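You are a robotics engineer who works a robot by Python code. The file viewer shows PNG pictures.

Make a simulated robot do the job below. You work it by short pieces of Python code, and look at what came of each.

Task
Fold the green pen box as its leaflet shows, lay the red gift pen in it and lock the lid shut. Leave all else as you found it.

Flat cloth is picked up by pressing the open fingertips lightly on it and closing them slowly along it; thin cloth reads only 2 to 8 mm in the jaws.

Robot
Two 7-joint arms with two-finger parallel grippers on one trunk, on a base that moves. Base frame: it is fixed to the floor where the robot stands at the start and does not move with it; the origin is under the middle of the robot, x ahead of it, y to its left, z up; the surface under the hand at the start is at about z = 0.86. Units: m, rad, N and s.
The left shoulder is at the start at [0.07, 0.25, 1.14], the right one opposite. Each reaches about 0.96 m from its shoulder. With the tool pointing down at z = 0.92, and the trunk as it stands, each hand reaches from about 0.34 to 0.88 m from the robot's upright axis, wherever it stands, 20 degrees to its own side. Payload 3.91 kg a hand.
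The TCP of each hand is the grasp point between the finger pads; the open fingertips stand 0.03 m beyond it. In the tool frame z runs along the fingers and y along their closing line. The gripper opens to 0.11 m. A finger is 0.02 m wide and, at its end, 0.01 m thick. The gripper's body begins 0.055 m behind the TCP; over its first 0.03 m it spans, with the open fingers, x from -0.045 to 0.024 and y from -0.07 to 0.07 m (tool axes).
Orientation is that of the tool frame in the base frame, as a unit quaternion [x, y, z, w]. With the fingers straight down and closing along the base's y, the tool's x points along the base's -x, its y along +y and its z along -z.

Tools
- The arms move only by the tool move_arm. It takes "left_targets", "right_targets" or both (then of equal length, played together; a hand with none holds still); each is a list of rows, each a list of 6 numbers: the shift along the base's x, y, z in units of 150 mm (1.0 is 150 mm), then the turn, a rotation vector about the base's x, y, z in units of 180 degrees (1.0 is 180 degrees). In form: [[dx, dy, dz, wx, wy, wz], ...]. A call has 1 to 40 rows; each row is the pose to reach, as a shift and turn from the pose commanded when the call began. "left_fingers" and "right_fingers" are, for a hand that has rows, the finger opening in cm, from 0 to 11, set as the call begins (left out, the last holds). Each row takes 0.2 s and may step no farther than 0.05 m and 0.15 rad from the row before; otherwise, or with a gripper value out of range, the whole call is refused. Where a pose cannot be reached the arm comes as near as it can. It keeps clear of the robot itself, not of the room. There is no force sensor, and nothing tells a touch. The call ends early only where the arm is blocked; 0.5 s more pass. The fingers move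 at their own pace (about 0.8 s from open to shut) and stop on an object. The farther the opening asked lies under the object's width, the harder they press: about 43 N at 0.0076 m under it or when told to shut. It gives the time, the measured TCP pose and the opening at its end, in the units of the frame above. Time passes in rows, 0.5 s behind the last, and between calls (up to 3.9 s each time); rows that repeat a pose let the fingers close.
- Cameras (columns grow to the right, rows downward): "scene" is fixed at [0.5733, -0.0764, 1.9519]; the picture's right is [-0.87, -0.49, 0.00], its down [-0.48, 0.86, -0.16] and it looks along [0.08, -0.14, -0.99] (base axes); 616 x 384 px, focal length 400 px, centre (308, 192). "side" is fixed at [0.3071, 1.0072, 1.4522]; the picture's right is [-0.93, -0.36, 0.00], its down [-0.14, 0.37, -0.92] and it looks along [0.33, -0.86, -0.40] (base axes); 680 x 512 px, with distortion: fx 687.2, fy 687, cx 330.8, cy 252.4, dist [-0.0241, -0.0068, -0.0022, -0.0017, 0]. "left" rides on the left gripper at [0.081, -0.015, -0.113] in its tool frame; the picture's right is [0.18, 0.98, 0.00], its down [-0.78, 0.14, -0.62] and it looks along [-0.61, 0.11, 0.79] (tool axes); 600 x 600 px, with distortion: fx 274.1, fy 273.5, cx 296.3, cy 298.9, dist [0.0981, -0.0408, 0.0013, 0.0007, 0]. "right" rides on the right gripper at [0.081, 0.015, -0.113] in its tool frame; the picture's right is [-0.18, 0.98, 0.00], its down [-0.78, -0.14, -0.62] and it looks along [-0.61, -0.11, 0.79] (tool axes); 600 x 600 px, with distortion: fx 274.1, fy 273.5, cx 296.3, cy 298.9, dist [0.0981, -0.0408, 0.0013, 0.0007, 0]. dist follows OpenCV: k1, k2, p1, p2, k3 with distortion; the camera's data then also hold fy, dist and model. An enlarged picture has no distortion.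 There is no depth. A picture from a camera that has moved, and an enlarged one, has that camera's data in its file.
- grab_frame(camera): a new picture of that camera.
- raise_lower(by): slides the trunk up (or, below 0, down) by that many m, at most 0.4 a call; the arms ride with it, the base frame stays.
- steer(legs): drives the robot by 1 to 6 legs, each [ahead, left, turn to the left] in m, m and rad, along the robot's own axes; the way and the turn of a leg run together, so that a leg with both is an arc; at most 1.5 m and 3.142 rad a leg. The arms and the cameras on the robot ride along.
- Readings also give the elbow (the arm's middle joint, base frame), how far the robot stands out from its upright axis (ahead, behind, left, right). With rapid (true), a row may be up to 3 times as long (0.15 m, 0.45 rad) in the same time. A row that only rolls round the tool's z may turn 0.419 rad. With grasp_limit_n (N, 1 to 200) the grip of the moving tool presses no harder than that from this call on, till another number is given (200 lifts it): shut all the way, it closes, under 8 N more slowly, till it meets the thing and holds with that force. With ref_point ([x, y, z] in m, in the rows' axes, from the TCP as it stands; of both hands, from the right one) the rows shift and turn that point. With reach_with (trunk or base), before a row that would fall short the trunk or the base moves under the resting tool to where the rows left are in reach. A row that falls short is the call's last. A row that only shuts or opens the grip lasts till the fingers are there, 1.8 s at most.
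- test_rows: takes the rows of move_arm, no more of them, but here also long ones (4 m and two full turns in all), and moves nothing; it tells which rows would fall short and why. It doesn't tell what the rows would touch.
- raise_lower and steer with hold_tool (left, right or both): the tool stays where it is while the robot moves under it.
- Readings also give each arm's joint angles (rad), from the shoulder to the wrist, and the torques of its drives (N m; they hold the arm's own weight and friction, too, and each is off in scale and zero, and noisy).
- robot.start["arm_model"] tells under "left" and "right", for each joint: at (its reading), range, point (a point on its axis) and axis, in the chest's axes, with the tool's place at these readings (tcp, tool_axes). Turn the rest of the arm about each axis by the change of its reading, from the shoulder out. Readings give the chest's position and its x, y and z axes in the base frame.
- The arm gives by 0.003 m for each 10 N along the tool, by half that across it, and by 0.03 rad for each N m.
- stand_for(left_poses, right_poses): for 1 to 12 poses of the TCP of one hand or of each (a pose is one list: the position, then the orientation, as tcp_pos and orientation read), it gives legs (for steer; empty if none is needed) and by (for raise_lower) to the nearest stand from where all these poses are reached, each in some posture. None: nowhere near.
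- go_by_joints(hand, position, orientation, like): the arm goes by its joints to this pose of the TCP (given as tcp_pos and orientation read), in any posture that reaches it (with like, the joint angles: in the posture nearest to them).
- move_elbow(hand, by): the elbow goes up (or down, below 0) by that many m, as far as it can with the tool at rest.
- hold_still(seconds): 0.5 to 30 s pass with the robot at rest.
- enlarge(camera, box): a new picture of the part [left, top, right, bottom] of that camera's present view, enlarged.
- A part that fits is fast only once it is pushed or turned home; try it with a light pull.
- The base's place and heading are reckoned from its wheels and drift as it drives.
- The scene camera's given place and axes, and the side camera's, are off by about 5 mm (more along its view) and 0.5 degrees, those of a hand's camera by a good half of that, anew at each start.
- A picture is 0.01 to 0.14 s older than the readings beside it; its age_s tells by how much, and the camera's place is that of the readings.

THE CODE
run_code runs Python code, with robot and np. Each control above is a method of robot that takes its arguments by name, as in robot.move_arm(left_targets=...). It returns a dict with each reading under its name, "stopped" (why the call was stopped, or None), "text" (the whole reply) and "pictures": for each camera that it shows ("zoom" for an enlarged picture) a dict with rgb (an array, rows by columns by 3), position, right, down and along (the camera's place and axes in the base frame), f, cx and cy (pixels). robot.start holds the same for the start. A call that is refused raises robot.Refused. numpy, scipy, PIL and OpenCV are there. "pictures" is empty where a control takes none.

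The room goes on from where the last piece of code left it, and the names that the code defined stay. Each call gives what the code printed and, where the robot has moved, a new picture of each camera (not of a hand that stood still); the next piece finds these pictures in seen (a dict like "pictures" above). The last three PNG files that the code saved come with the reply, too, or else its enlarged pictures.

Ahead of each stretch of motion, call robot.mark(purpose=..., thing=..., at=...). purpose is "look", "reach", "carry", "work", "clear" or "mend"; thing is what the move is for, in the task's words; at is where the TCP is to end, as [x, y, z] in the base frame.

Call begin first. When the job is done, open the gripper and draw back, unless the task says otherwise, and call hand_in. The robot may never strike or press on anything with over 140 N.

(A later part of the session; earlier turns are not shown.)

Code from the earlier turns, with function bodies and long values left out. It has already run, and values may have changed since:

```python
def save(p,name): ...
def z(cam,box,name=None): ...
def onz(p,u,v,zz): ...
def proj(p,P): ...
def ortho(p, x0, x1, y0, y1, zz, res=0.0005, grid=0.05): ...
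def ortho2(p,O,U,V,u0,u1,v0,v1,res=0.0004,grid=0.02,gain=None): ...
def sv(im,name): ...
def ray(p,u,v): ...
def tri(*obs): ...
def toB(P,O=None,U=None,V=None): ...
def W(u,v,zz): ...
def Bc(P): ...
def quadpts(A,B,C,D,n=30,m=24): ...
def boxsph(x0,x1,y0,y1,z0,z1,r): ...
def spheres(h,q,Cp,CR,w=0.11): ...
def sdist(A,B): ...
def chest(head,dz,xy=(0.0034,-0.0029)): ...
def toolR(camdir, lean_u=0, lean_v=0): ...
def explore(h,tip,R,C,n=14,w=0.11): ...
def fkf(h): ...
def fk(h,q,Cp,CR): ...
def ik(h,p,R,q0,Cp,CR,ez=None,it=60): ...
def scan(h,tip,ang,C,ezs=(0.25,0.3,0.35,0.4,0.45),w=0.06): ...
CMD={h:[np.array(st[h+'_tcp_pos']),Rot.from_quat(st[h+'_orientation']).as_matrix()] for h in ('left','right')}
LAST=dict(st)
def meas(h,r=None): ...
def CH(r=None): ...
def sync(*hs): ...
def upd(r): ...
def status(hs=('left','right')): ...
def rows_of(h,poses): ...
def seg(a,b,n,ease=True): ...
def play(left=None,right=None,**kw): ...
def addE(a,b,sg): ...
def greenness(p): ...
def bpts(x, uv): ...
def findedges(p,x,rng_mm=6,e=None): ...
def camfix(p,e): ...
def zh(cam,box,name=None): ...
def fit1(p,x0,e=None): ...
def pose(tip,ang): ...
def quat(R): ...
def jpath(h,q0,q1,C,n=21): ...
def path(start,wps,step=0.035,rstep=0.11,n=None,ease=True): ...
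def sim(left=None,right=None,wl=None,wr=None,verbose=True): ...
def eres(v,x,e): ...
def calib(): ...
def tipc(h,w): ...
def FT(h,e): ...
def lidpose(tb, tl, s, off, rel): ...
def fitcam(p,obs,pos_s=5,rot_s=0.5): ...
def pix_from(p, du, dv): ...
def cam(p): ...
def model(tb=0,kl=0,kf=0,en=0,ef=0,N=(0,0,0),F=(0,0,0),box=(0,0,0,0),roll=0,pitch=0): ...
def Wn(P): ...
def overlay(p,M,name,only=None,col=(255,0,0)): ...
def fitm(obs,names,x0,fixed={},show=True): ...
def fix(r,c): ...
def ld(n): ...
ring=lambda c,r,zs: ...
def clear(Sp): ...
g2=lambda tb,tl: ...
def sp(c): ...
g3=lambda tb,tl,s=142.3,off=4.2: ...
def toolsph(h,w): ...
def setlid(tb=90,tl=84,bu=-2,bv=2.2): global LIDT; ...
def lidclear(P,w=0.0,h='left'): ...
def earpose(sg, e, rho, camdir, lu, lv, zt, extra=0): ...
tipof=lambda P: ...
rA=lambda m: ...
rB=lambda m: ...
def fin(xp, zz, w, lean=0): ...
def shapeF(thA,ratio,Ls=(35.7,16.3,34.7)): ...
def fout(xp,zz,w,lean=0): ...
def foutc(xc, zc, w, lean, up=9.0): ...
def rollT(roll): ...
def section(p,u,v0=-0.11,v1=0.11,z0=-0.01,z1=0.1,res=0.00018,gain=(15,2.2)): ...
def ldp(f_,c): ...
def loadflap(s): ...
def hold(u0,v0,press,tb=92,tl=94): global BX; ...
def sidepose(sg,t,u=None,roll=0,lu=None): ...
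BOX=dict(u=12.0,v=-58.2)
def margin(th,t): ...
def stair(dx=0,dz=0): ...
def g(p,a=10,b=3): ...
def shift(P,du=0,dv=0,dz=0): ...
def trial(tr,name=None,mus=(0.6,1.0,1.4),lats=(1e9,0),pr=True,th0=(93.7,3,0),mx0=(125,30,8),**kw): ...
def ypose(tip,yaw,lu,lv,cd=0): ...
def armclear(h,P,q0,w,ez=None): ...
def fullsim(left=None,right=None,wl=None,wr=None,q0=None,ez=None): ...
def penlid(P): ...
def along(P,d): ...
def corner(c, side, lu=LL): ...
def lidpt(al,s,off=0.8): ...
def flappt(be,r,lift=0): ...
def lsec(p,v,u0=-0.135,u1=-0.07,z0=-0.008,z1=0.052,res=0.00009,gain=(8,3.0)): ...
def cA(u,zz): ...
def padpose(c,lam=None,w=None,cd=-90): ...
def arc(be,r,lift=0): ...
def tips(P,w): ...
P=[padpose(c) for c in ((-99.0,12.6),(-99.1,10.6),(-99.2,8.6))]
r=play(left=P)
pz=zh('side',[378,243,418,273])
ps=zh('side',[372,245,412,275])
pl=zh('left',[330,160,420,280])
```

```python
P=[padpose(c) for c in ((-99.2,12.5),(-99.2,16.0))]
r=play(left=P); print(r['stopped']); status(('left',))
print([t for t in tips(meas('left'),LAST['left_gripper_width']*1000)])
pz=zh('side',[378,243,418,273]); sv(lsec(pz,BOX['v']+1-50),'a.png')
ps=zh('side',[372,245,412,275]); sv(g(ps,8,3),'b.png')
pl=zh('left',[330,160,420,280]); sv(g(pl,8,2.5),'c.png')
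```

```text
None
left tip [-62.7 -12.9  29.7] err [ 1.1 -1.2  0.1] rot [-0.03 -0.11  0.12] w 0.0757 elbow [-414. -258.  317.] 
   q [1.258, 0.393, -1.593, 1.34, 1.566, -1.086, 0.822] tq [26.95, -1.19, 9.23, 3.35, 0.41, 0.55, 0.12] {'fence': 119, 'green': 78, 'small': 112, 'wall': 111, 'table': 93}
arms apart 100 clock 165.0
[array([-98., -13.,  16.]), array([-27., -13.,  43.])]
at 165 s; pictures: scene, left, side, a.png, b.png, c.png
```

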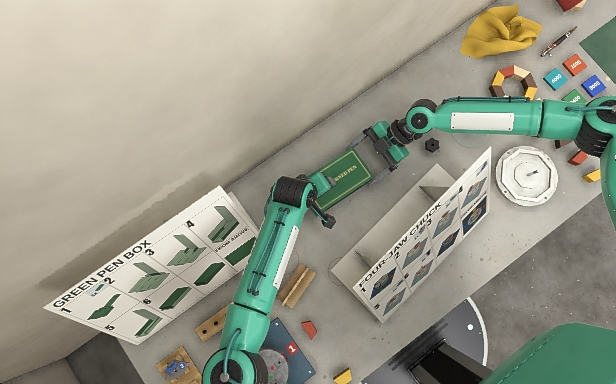

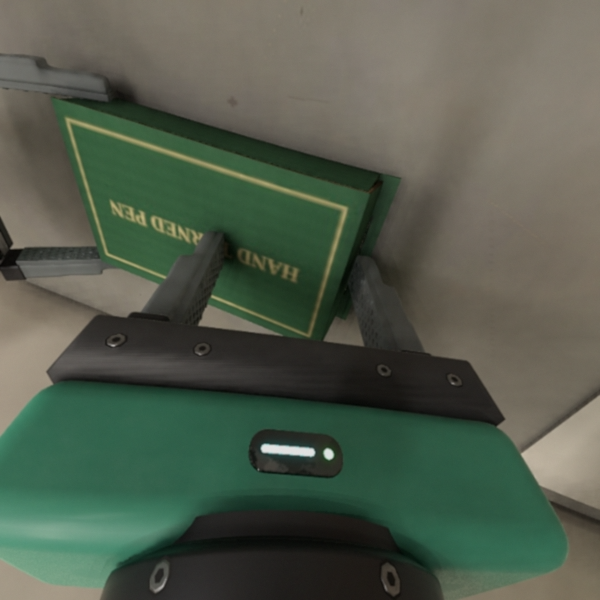

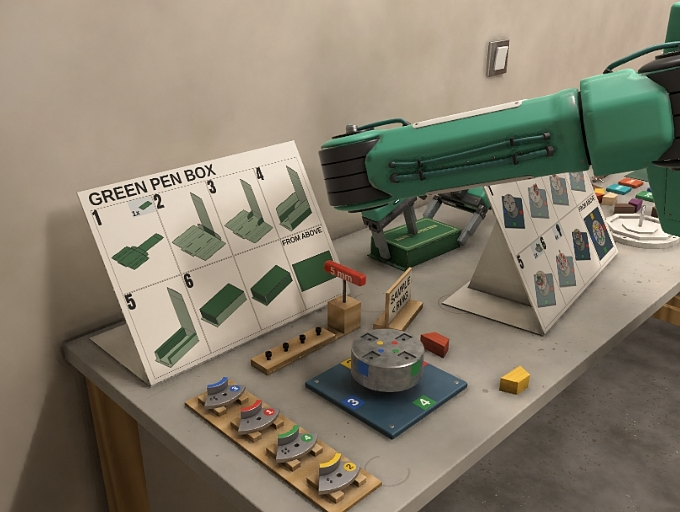

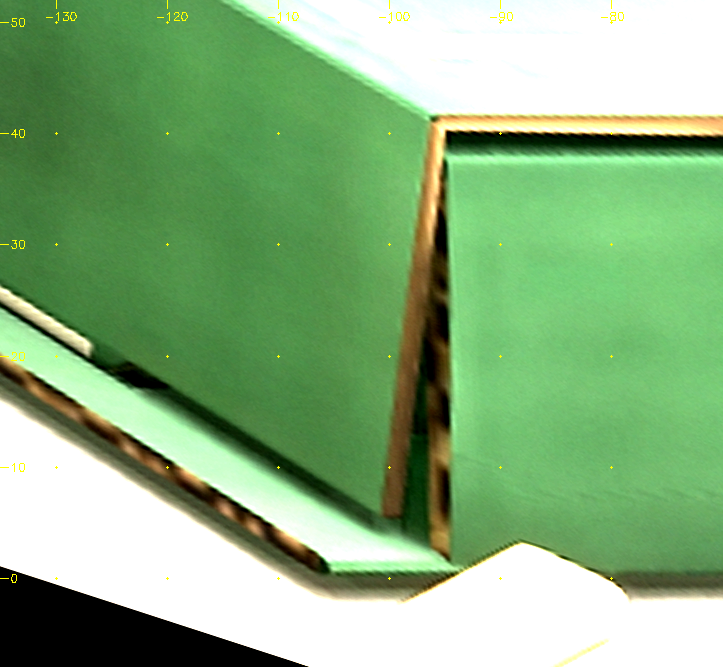

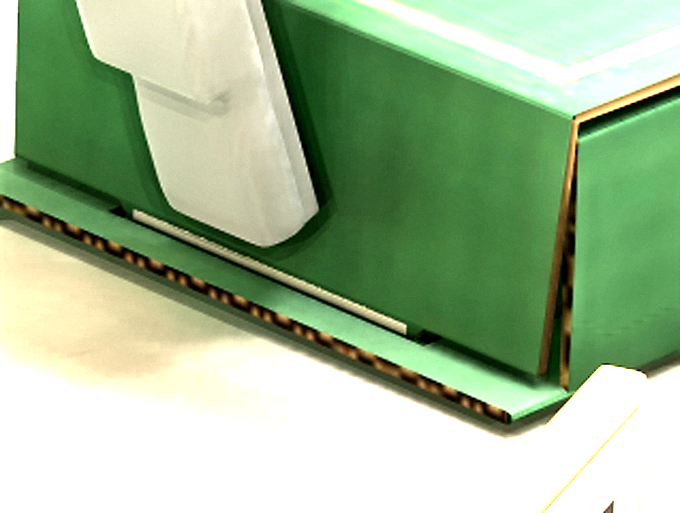

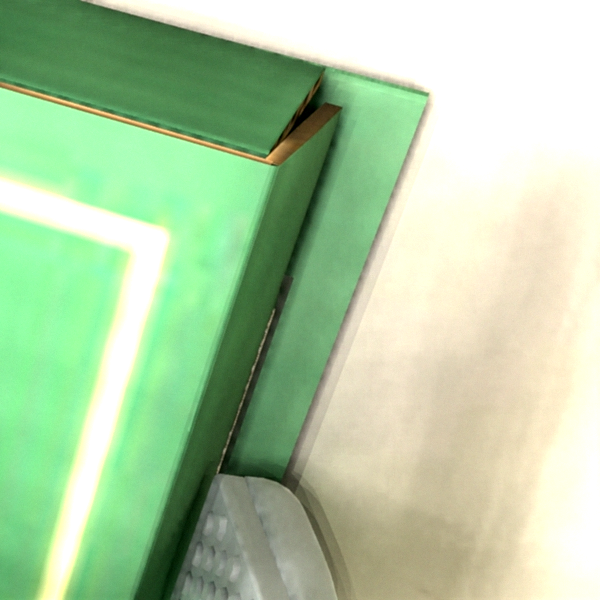

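```python
P=[padpose(c) for c in ((-98.2,17.3),(-97.9,19.5))]
r=play(left=P); print(r['stopped']); status()
print([t for t in tips(meas('left'),LAST['left_gripper_width']*1000)])
pz=zh('side',[378,243,418,273]); sv(lsec(pz,BOX['v']+1-50),'a.png')
ps=zh('side',[372,245,412,275]); sv(g(ps,8,3),'b.png')
pl=zh('left',[330,160,420,280]); sv(g(pl,8,2.5),'c.png')
```

```text
None
left tip [-62.7 -13.3  33.4] err [-0.2 -1.5  0.3] rot [ 0.08 -0.16  0.01] w 0.0757 elbow [-414. -257.  321.] 
   q [1.264, 0.396, -1.592, 1.349, 1.566, -1.089, 0.827] tq [26.51, 0.07, 9.62, 3.54, 0.46, 0.49, 0.14] {'fence': 119, 'green': 79, 'small': 115, 'wall': 111, 'table': 98}
right tip [ 68.7 -12.8  14.3] err [ 1.6 -0.2  0.7] rot [ 0.09 -0.04  0.1 ] w 0.1008 elbow [ 466. -265.  305.] 
   q [1.155, 0.709, -1.637, 1.395, 2.187, -0.719, -1.306] tq [29.2, 2.25, 13.04, -0.49, 0.43, 0.44, 0.47] {'fence': 45, 'green': 323, 'small': 19, 'wall': 109, 'table': 28}
arms apart 102 clock 165.6
[array([-98., -13.,  20.]), array([-27., -13.,  47.])]
at 166 s; pictures: scene, left, side, a.png, b.png, c.png
```

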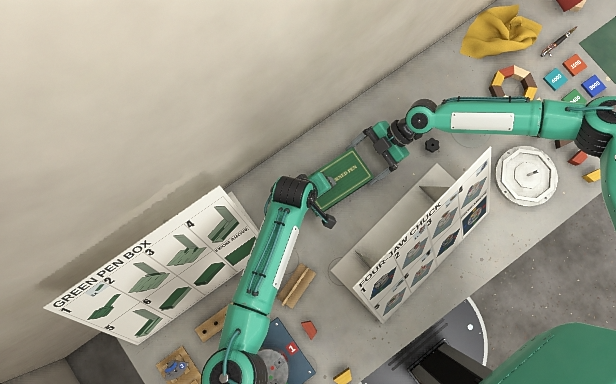

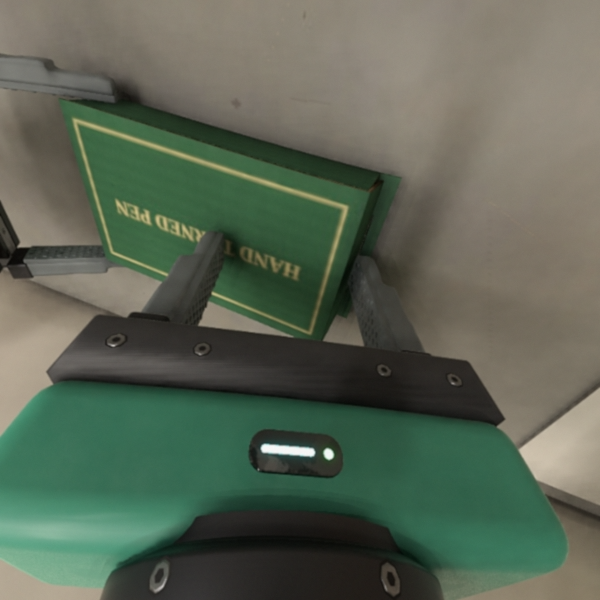

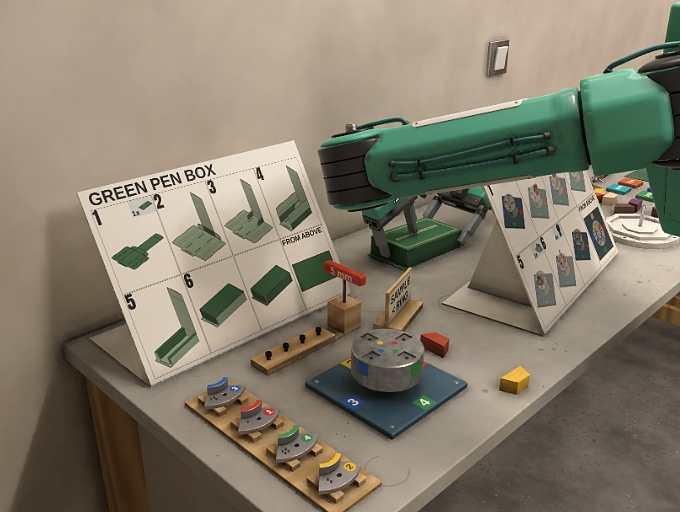

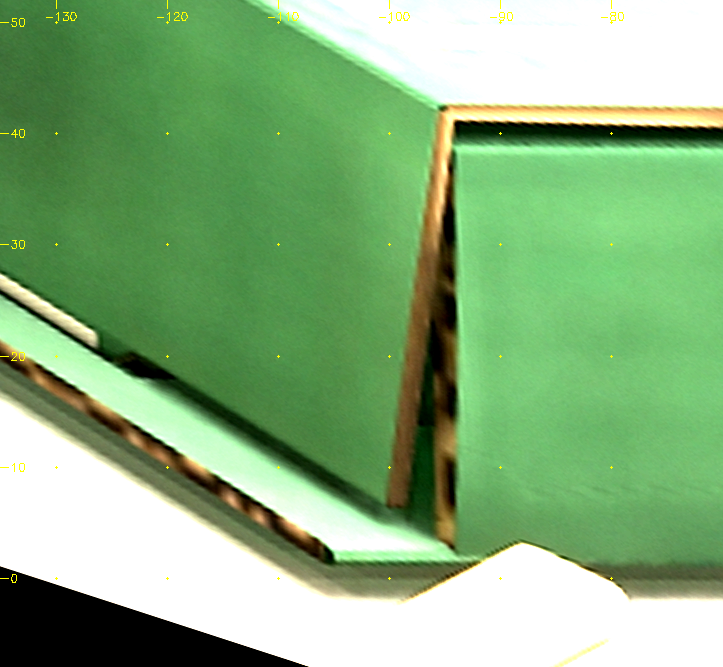

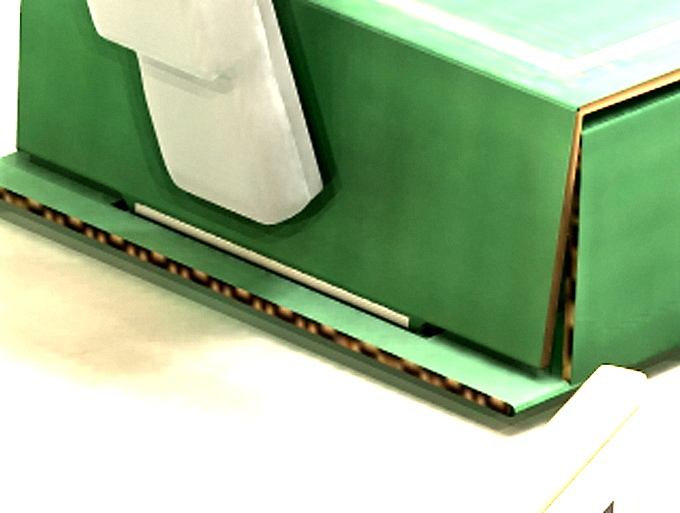

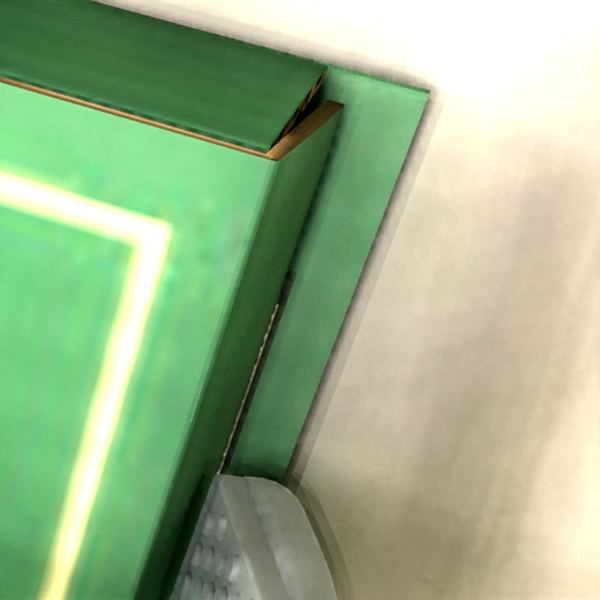

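```python
P=[padpose(c) for c in ((-102,19.5),(-110,18.5),(-113,15),(-113,11.5),(-113,8.5))]
robot.mark(purpose='work',thing='lid of the green pen box',at=[float(x) for x in P[-1][0]])
r=play(left=P); print(r['stopped']); status()
print([t for t in tips(meas('left'),LAST['left_gripper_width']*1000)])
pz=zh('side',[378,243,418,273]); sv(lsec(pz,BOX['v']+1-50),'a.png')
ps=zh('side',[372,245,412,275]); sv(g(ps,8,3),'b.png')
pl=zh('left',[290,150,390,290]); sv(g(pl,8,2.5),'c.png')
```

```text
None
left tip [-75.8 -12.7  25.8] err [ 1.5 -0.9  3.6] rot [-0.47  0.07 -0.12] w 0.0757 elbow [-425. -260.  314.] 
   q [1.244, 0.419, -1.583, 1.344, 1.569, -1.082, 0.792] tq [23.35, 0.91, 7.12, 1.62, -0.11, 0.26, 0.22] {'fence': 127, 'green': 64, 'small': 105, 'wall': 110, 'table': 88}
right tip [ 68.1 -10.7  12.4] err [ 0.9  2.  -1.1] rot [-0.03  0.25 -0.05] w 0.1008 elbow [ 465. -263.  304.] 
   q [1.159, 0.705, -1.642, 1.391, 2.183, -0.719, -1.297] tq [29.22, 2.11, 14.97, 0.63, 0.91, 0.32, 0.3] {'fence': 45, 'green': 322, 'small': 20, 'wall': 108, 'table': 29}
arms apart 111 clock 166.8
[array([-111.,  -13.,   12.]), array([-41., -13.,  40.])]
at 167 s; pictures: scene, left, side, a.png, b.png, c.png
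```

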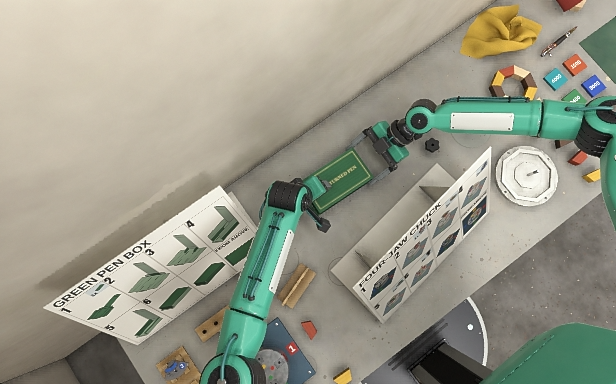

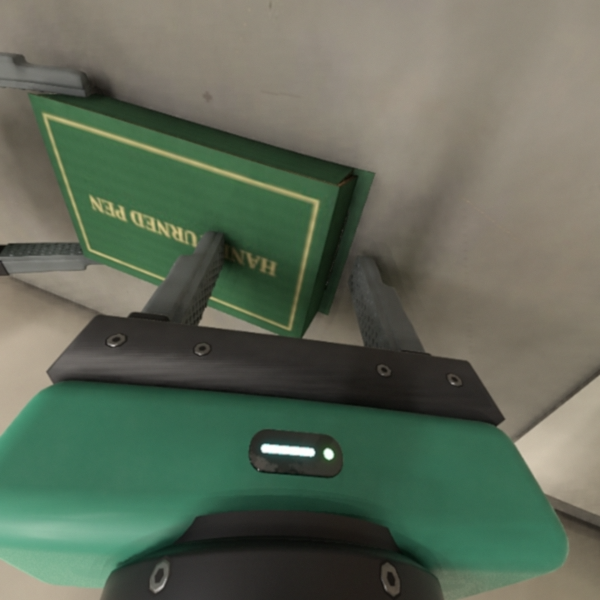

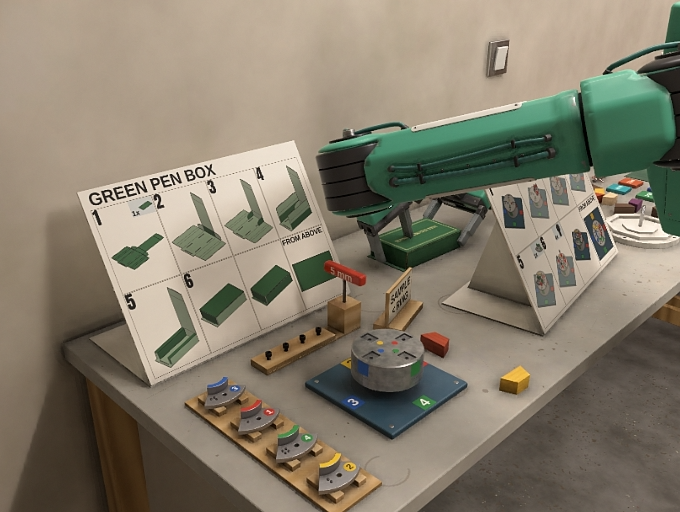

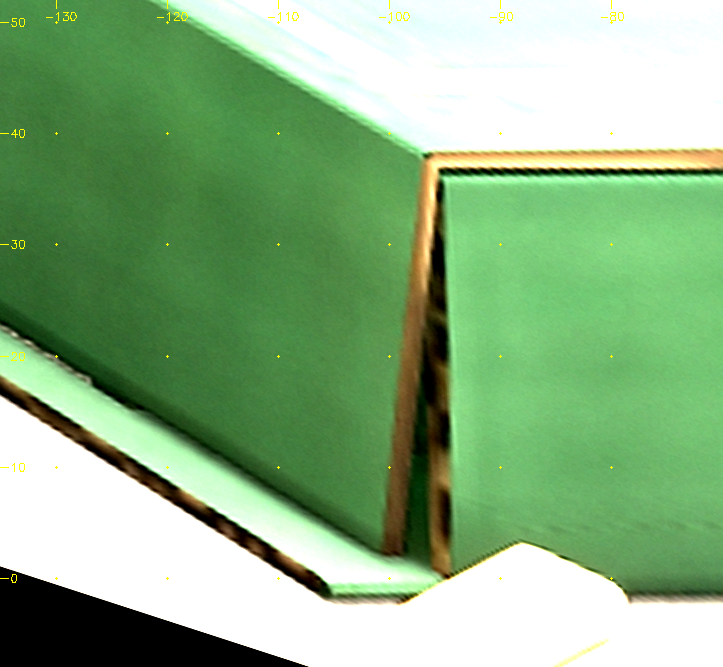

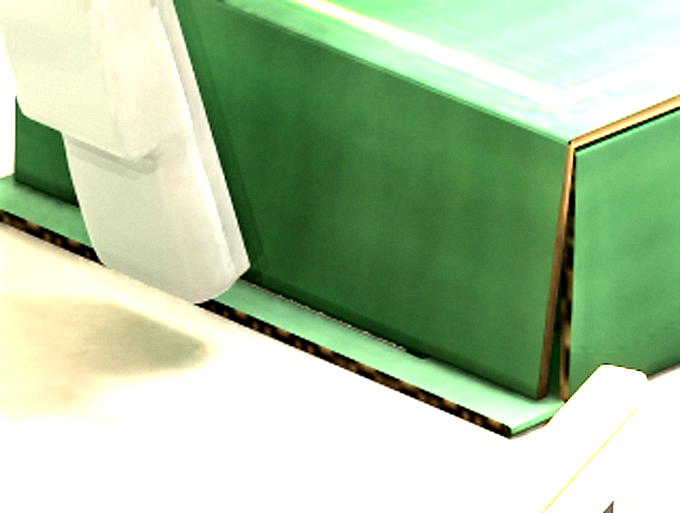

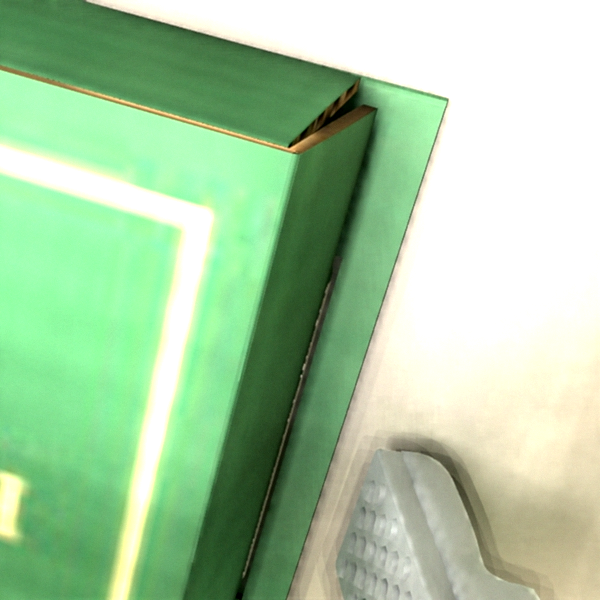

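```python
L0=CMD['left']
PL=[L0,L0]+path(L0,[shift(L0,-3,0,30)],n=3)
PR=[CMD['right']]*2+path(CMD['right'],[along(CMD['right'],-14)],n=3)
robot.mark(purpose='clear',thing='green pen box',at=[float(x) for x in PL[-1][0]])
r=play(left=PL,right=PR,right_fingers=11); print(r['stopped']); status()
pz=zh('side',[378,243,418,273]); sv(lsec(pz,BOX['v']+1-50),'a.png')
ps=zh('side',[372,245,412,275]); sv(g(ps,8,3),'b.png')
pl=zh('left',[290,170,390,310]); sv(g(pl,8,2.5),'c.png')
```

```text
None
left tip [-80.2 -12.3  51.6] err [ 0.3 -0.5 -0.5] rot [-0.14 -0.1   0.02] w 0.0756 elbow [-430. -263.  323.] 
   q [1.276, 0.435, -1.566, 1.381, 1.574, -1.122, 0.819] tq [26.64, 0.52, 9.79, 2.41, 0.35, 0.37, 0.15] {'fence': 128, 'green': 70, 'small': 122, 'wall': 110, 'table': 115}
right tip [ 77.6 -11.2  23.3] err [0.1 1.4 0.4] rot [ 0.27 -0.05  0.02] w 0.11 elbow [ 475. -272.  308.] 
   q [1.164, 0.733, -1.627, 1.414, 2.187, -0.733, -1.3] tq [27.83, 2.97, 13.57, -0.68, 0.54, 0.14, 0.38] {'fence': 50, 'green': 331, 'small': 24, 'wall': 104, 'table': 38}
arms apart 127 clock 168.5
at 169 s; pictures: scene, right, left, side, a.png, b.png, c.png
```

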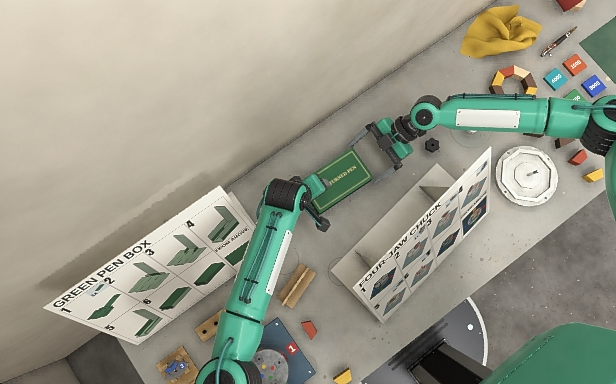

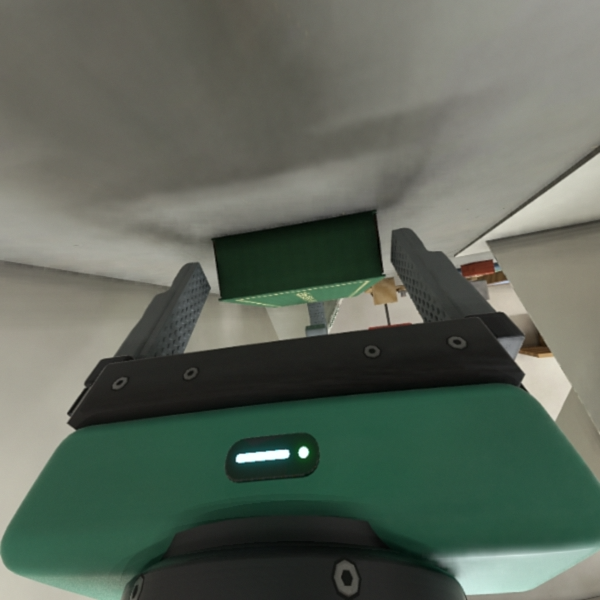

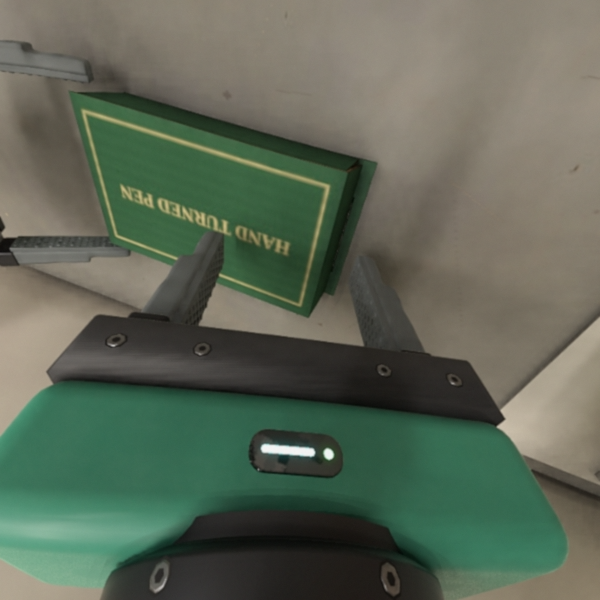

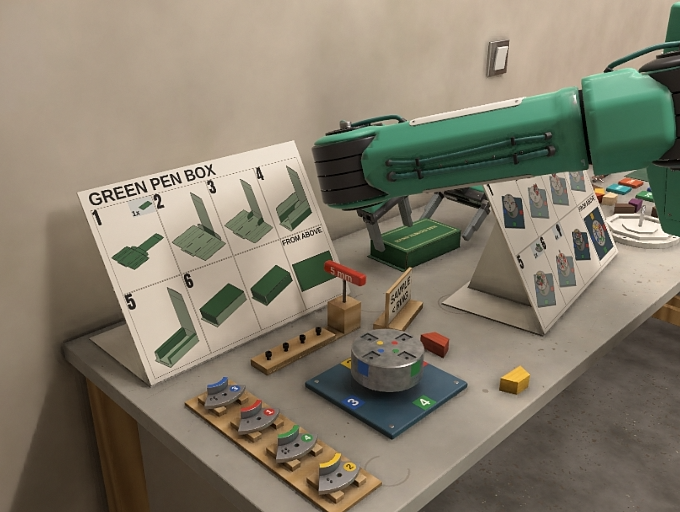

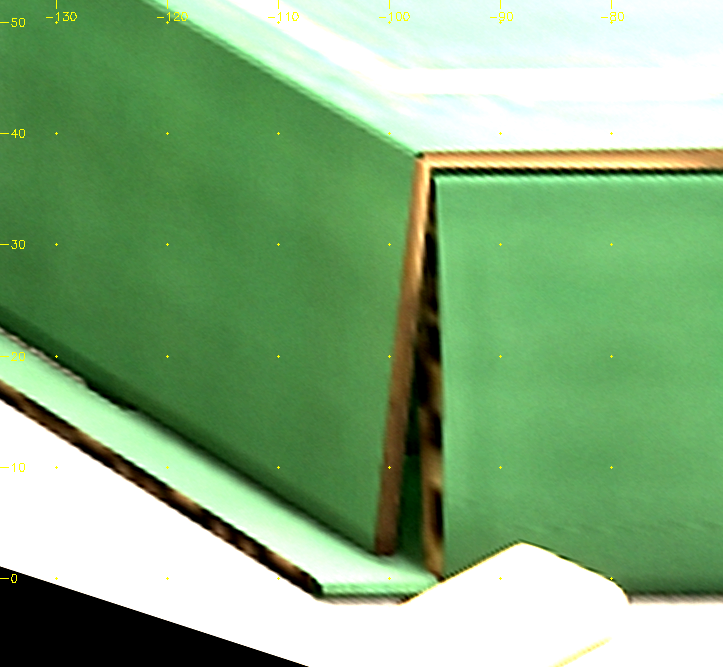

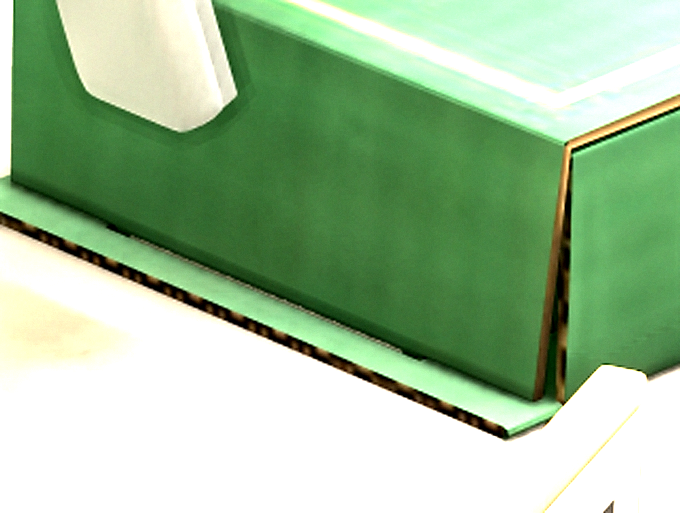

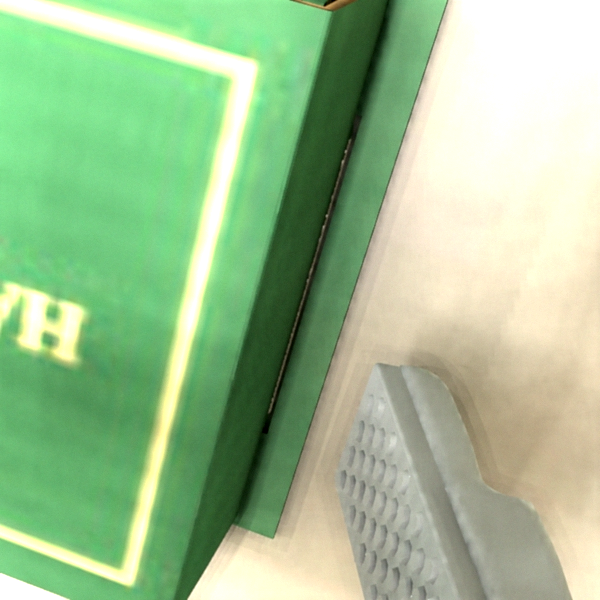

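```python
L0=CMD['left']; R0_=CMD['right']
PL=path(L0,[shift(L0,-12,-5,50),shift(L0,-60,-70,190)],n=7)
PR=path(R0_,[shift(along(R0_,-30),0,0,15),shift(R0_,120,-20,190)],n=7)
fullsim(left=PL,right=PR,wl=0.11,wr=0.11)
robot.mark(purpose='clear',thing='green pen box',at=[float(x) for x in PL[-1][0]])
r=play(left=PL,right=PR,left_fingers=11); print(r['stopped']); status()
ps=zh('side',[350,200,480,290],'a.png')
pz=zh('side',[378,243,418,273]); sv(lsec(pz,BOX['v']+1-50),'b.png')
a=np.asarray(robot.start['pictures']['scene']['rgb']); b=np.asarray(robot.grab_frame(camera='scene')['pictures']['scene']['rgb'])
c=np.asarray(robot.start['pictures']['side']['rgb']); d=np.asarray(robot.grab_frame(camera='side')['pictures']['side']['rgb'])
top=np.hstack([a,b]); bot=np.hstack([c,d]); top=np.pad(top,((0,0),(0,bot.shape[1]-top.shape[1]),(0,0)))
sv(np.vstack([top,bot]).astype(np.uint8),'c.png')
```

```text
7 rows {'l-fence': (98, 3), 'l-green': (71, 0), 'l-small': (134, 3), 'l-wall': (107, 0), 'l-table': (136, 0), 'l-lid': (46, 0), 'r-fence': (57, 0), 'r-green': (347, 0), 'r-small': (39, 0), 'r-wall': (103, 0), 'r-table': (56, 0), 'r-lid': (14, 0), 'arms': (133, 0)} {'left': (array([ 1.51,  0.69, -1.45,  1.76,  1.74, -1.35,  0.98]), array([-518., -299.,  416.])), 'right': (array([ 1.42,  1.07, -1.56,  1.65,  2.26, -1.02, -1.19]), array([ 568., -337.,  404.]))}
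None
left tip [-139.4  -82.3  242.4] err [ 1.1 -0.6  0.3] rot [-0.11  0.03  0.11] w 0.1095 elbow [-520. -303.  417.] 
   q [1.511, 0.7, -1.454, 1.775, 1.737, -1.346, 0.988] tq [22.61, 0.13, 10.61, 0.57, 0.29, 0.35, 0.07] {'fence': 112, 'green': 127, 'small': 149, 'wall': 178, 'table': 305}
right tip [198.6 -33.3 213.6] err [ 1.1 -0.7  0.7] rot [ 0.27 -0.05  0.02] w 0.11 elbow [ 571. -339.  406.] 
   q [1.428, 1.075, -1.562, 1.658, 2.258, -1.014, -1.185] tq [24.62, 2.62, 14.56, -2.02, 0.49, 0.34, 0.47] {'fence': 56, 'green': 453, 'small': 195, 'wall': 130, 'table': 230}
arms apart 279 clock 171.0
at 171 s; pictures: scene, right, left, side, a.png, b.png, c.png
```

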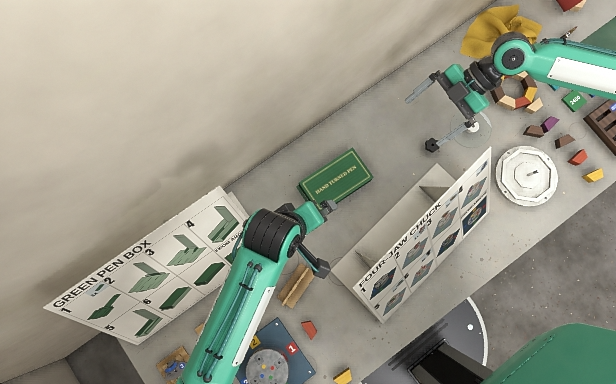

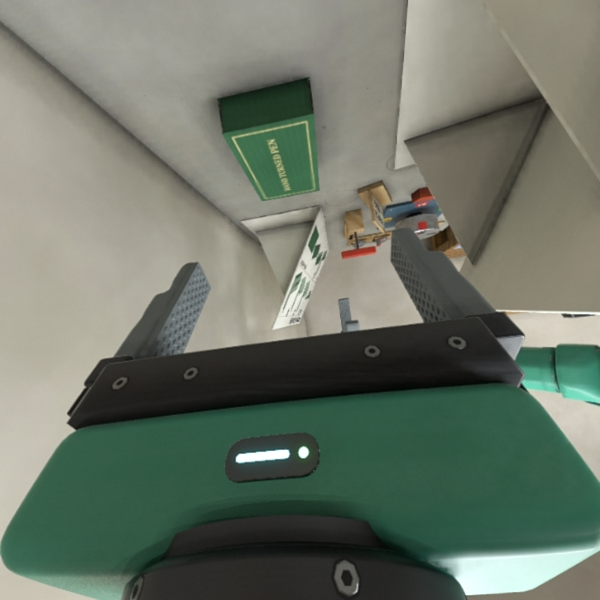

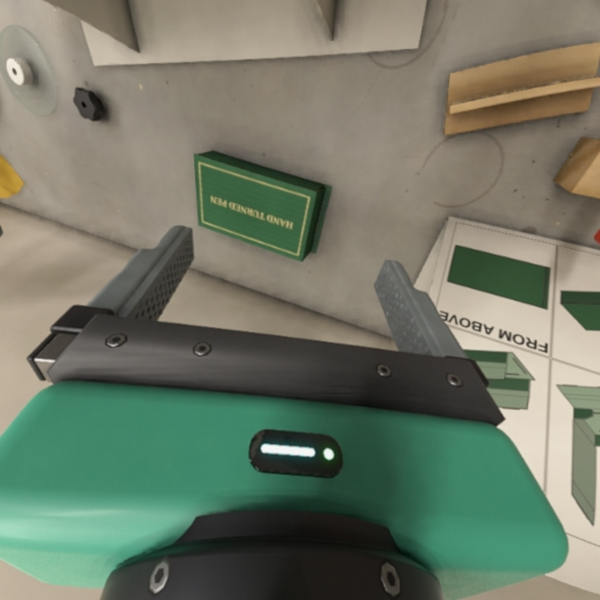

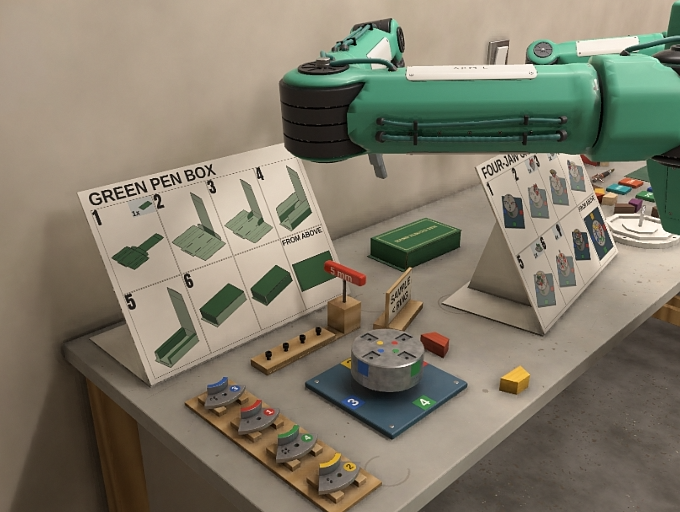

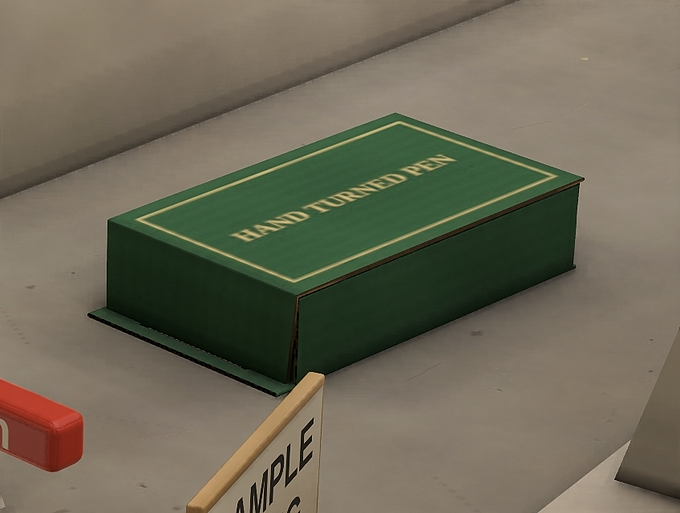

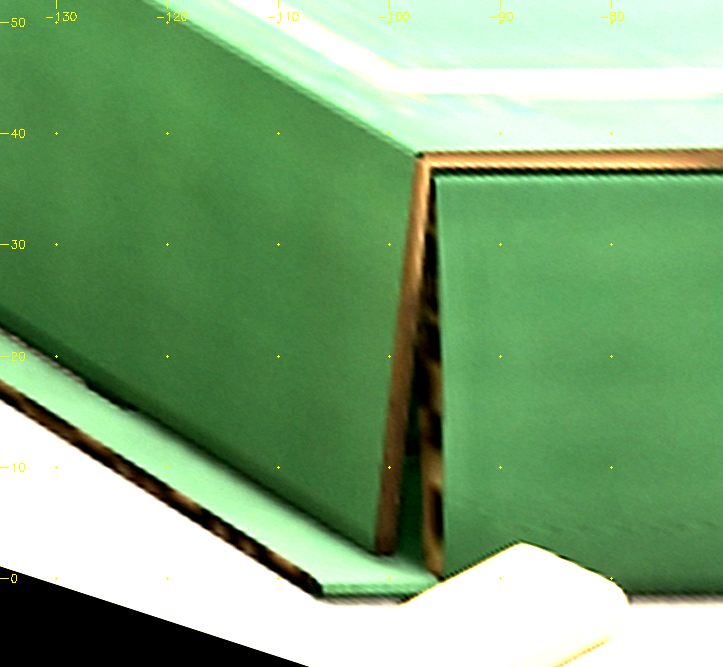

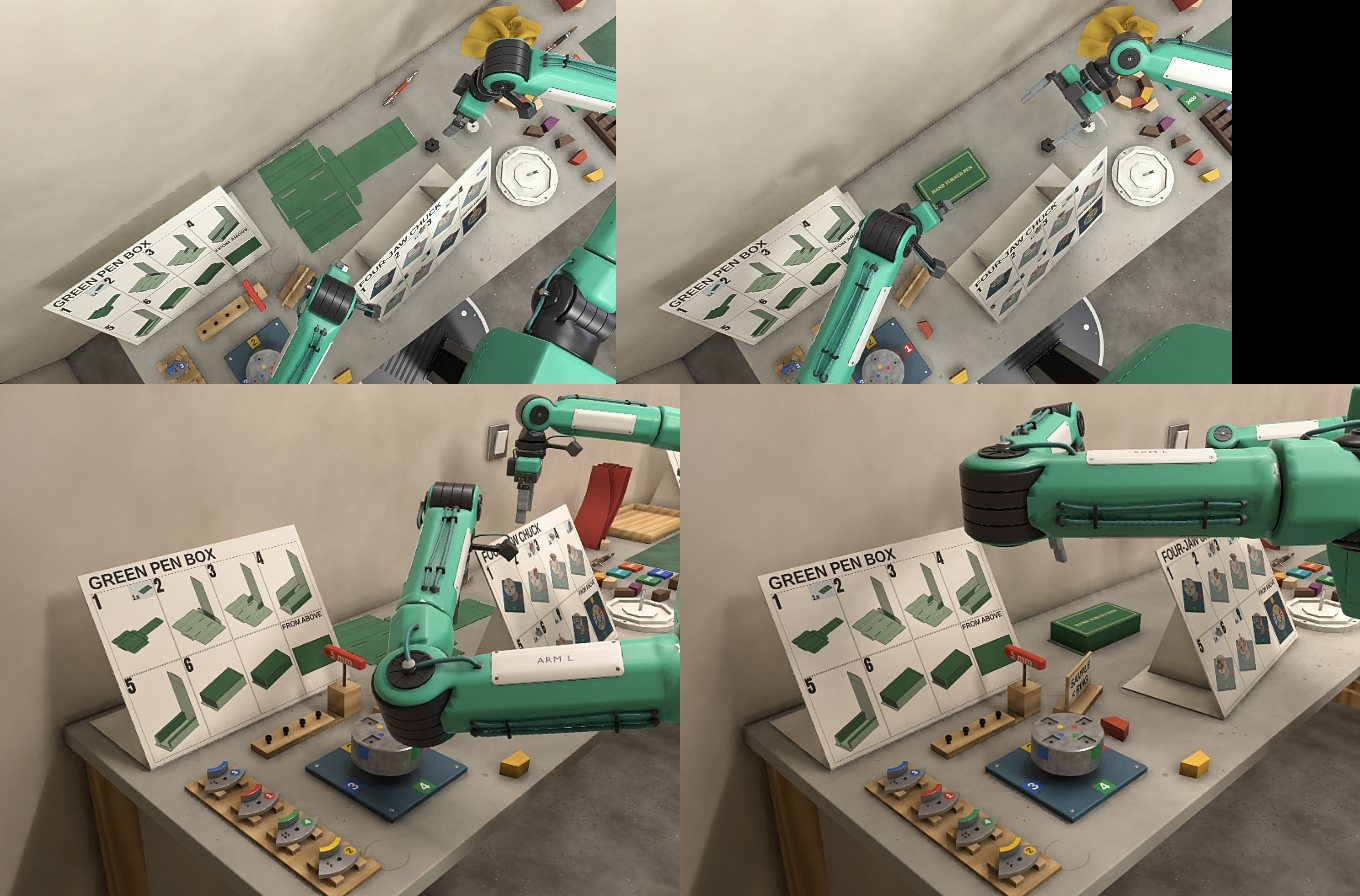

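Request:
hand_in()

```text
Handed in.
```

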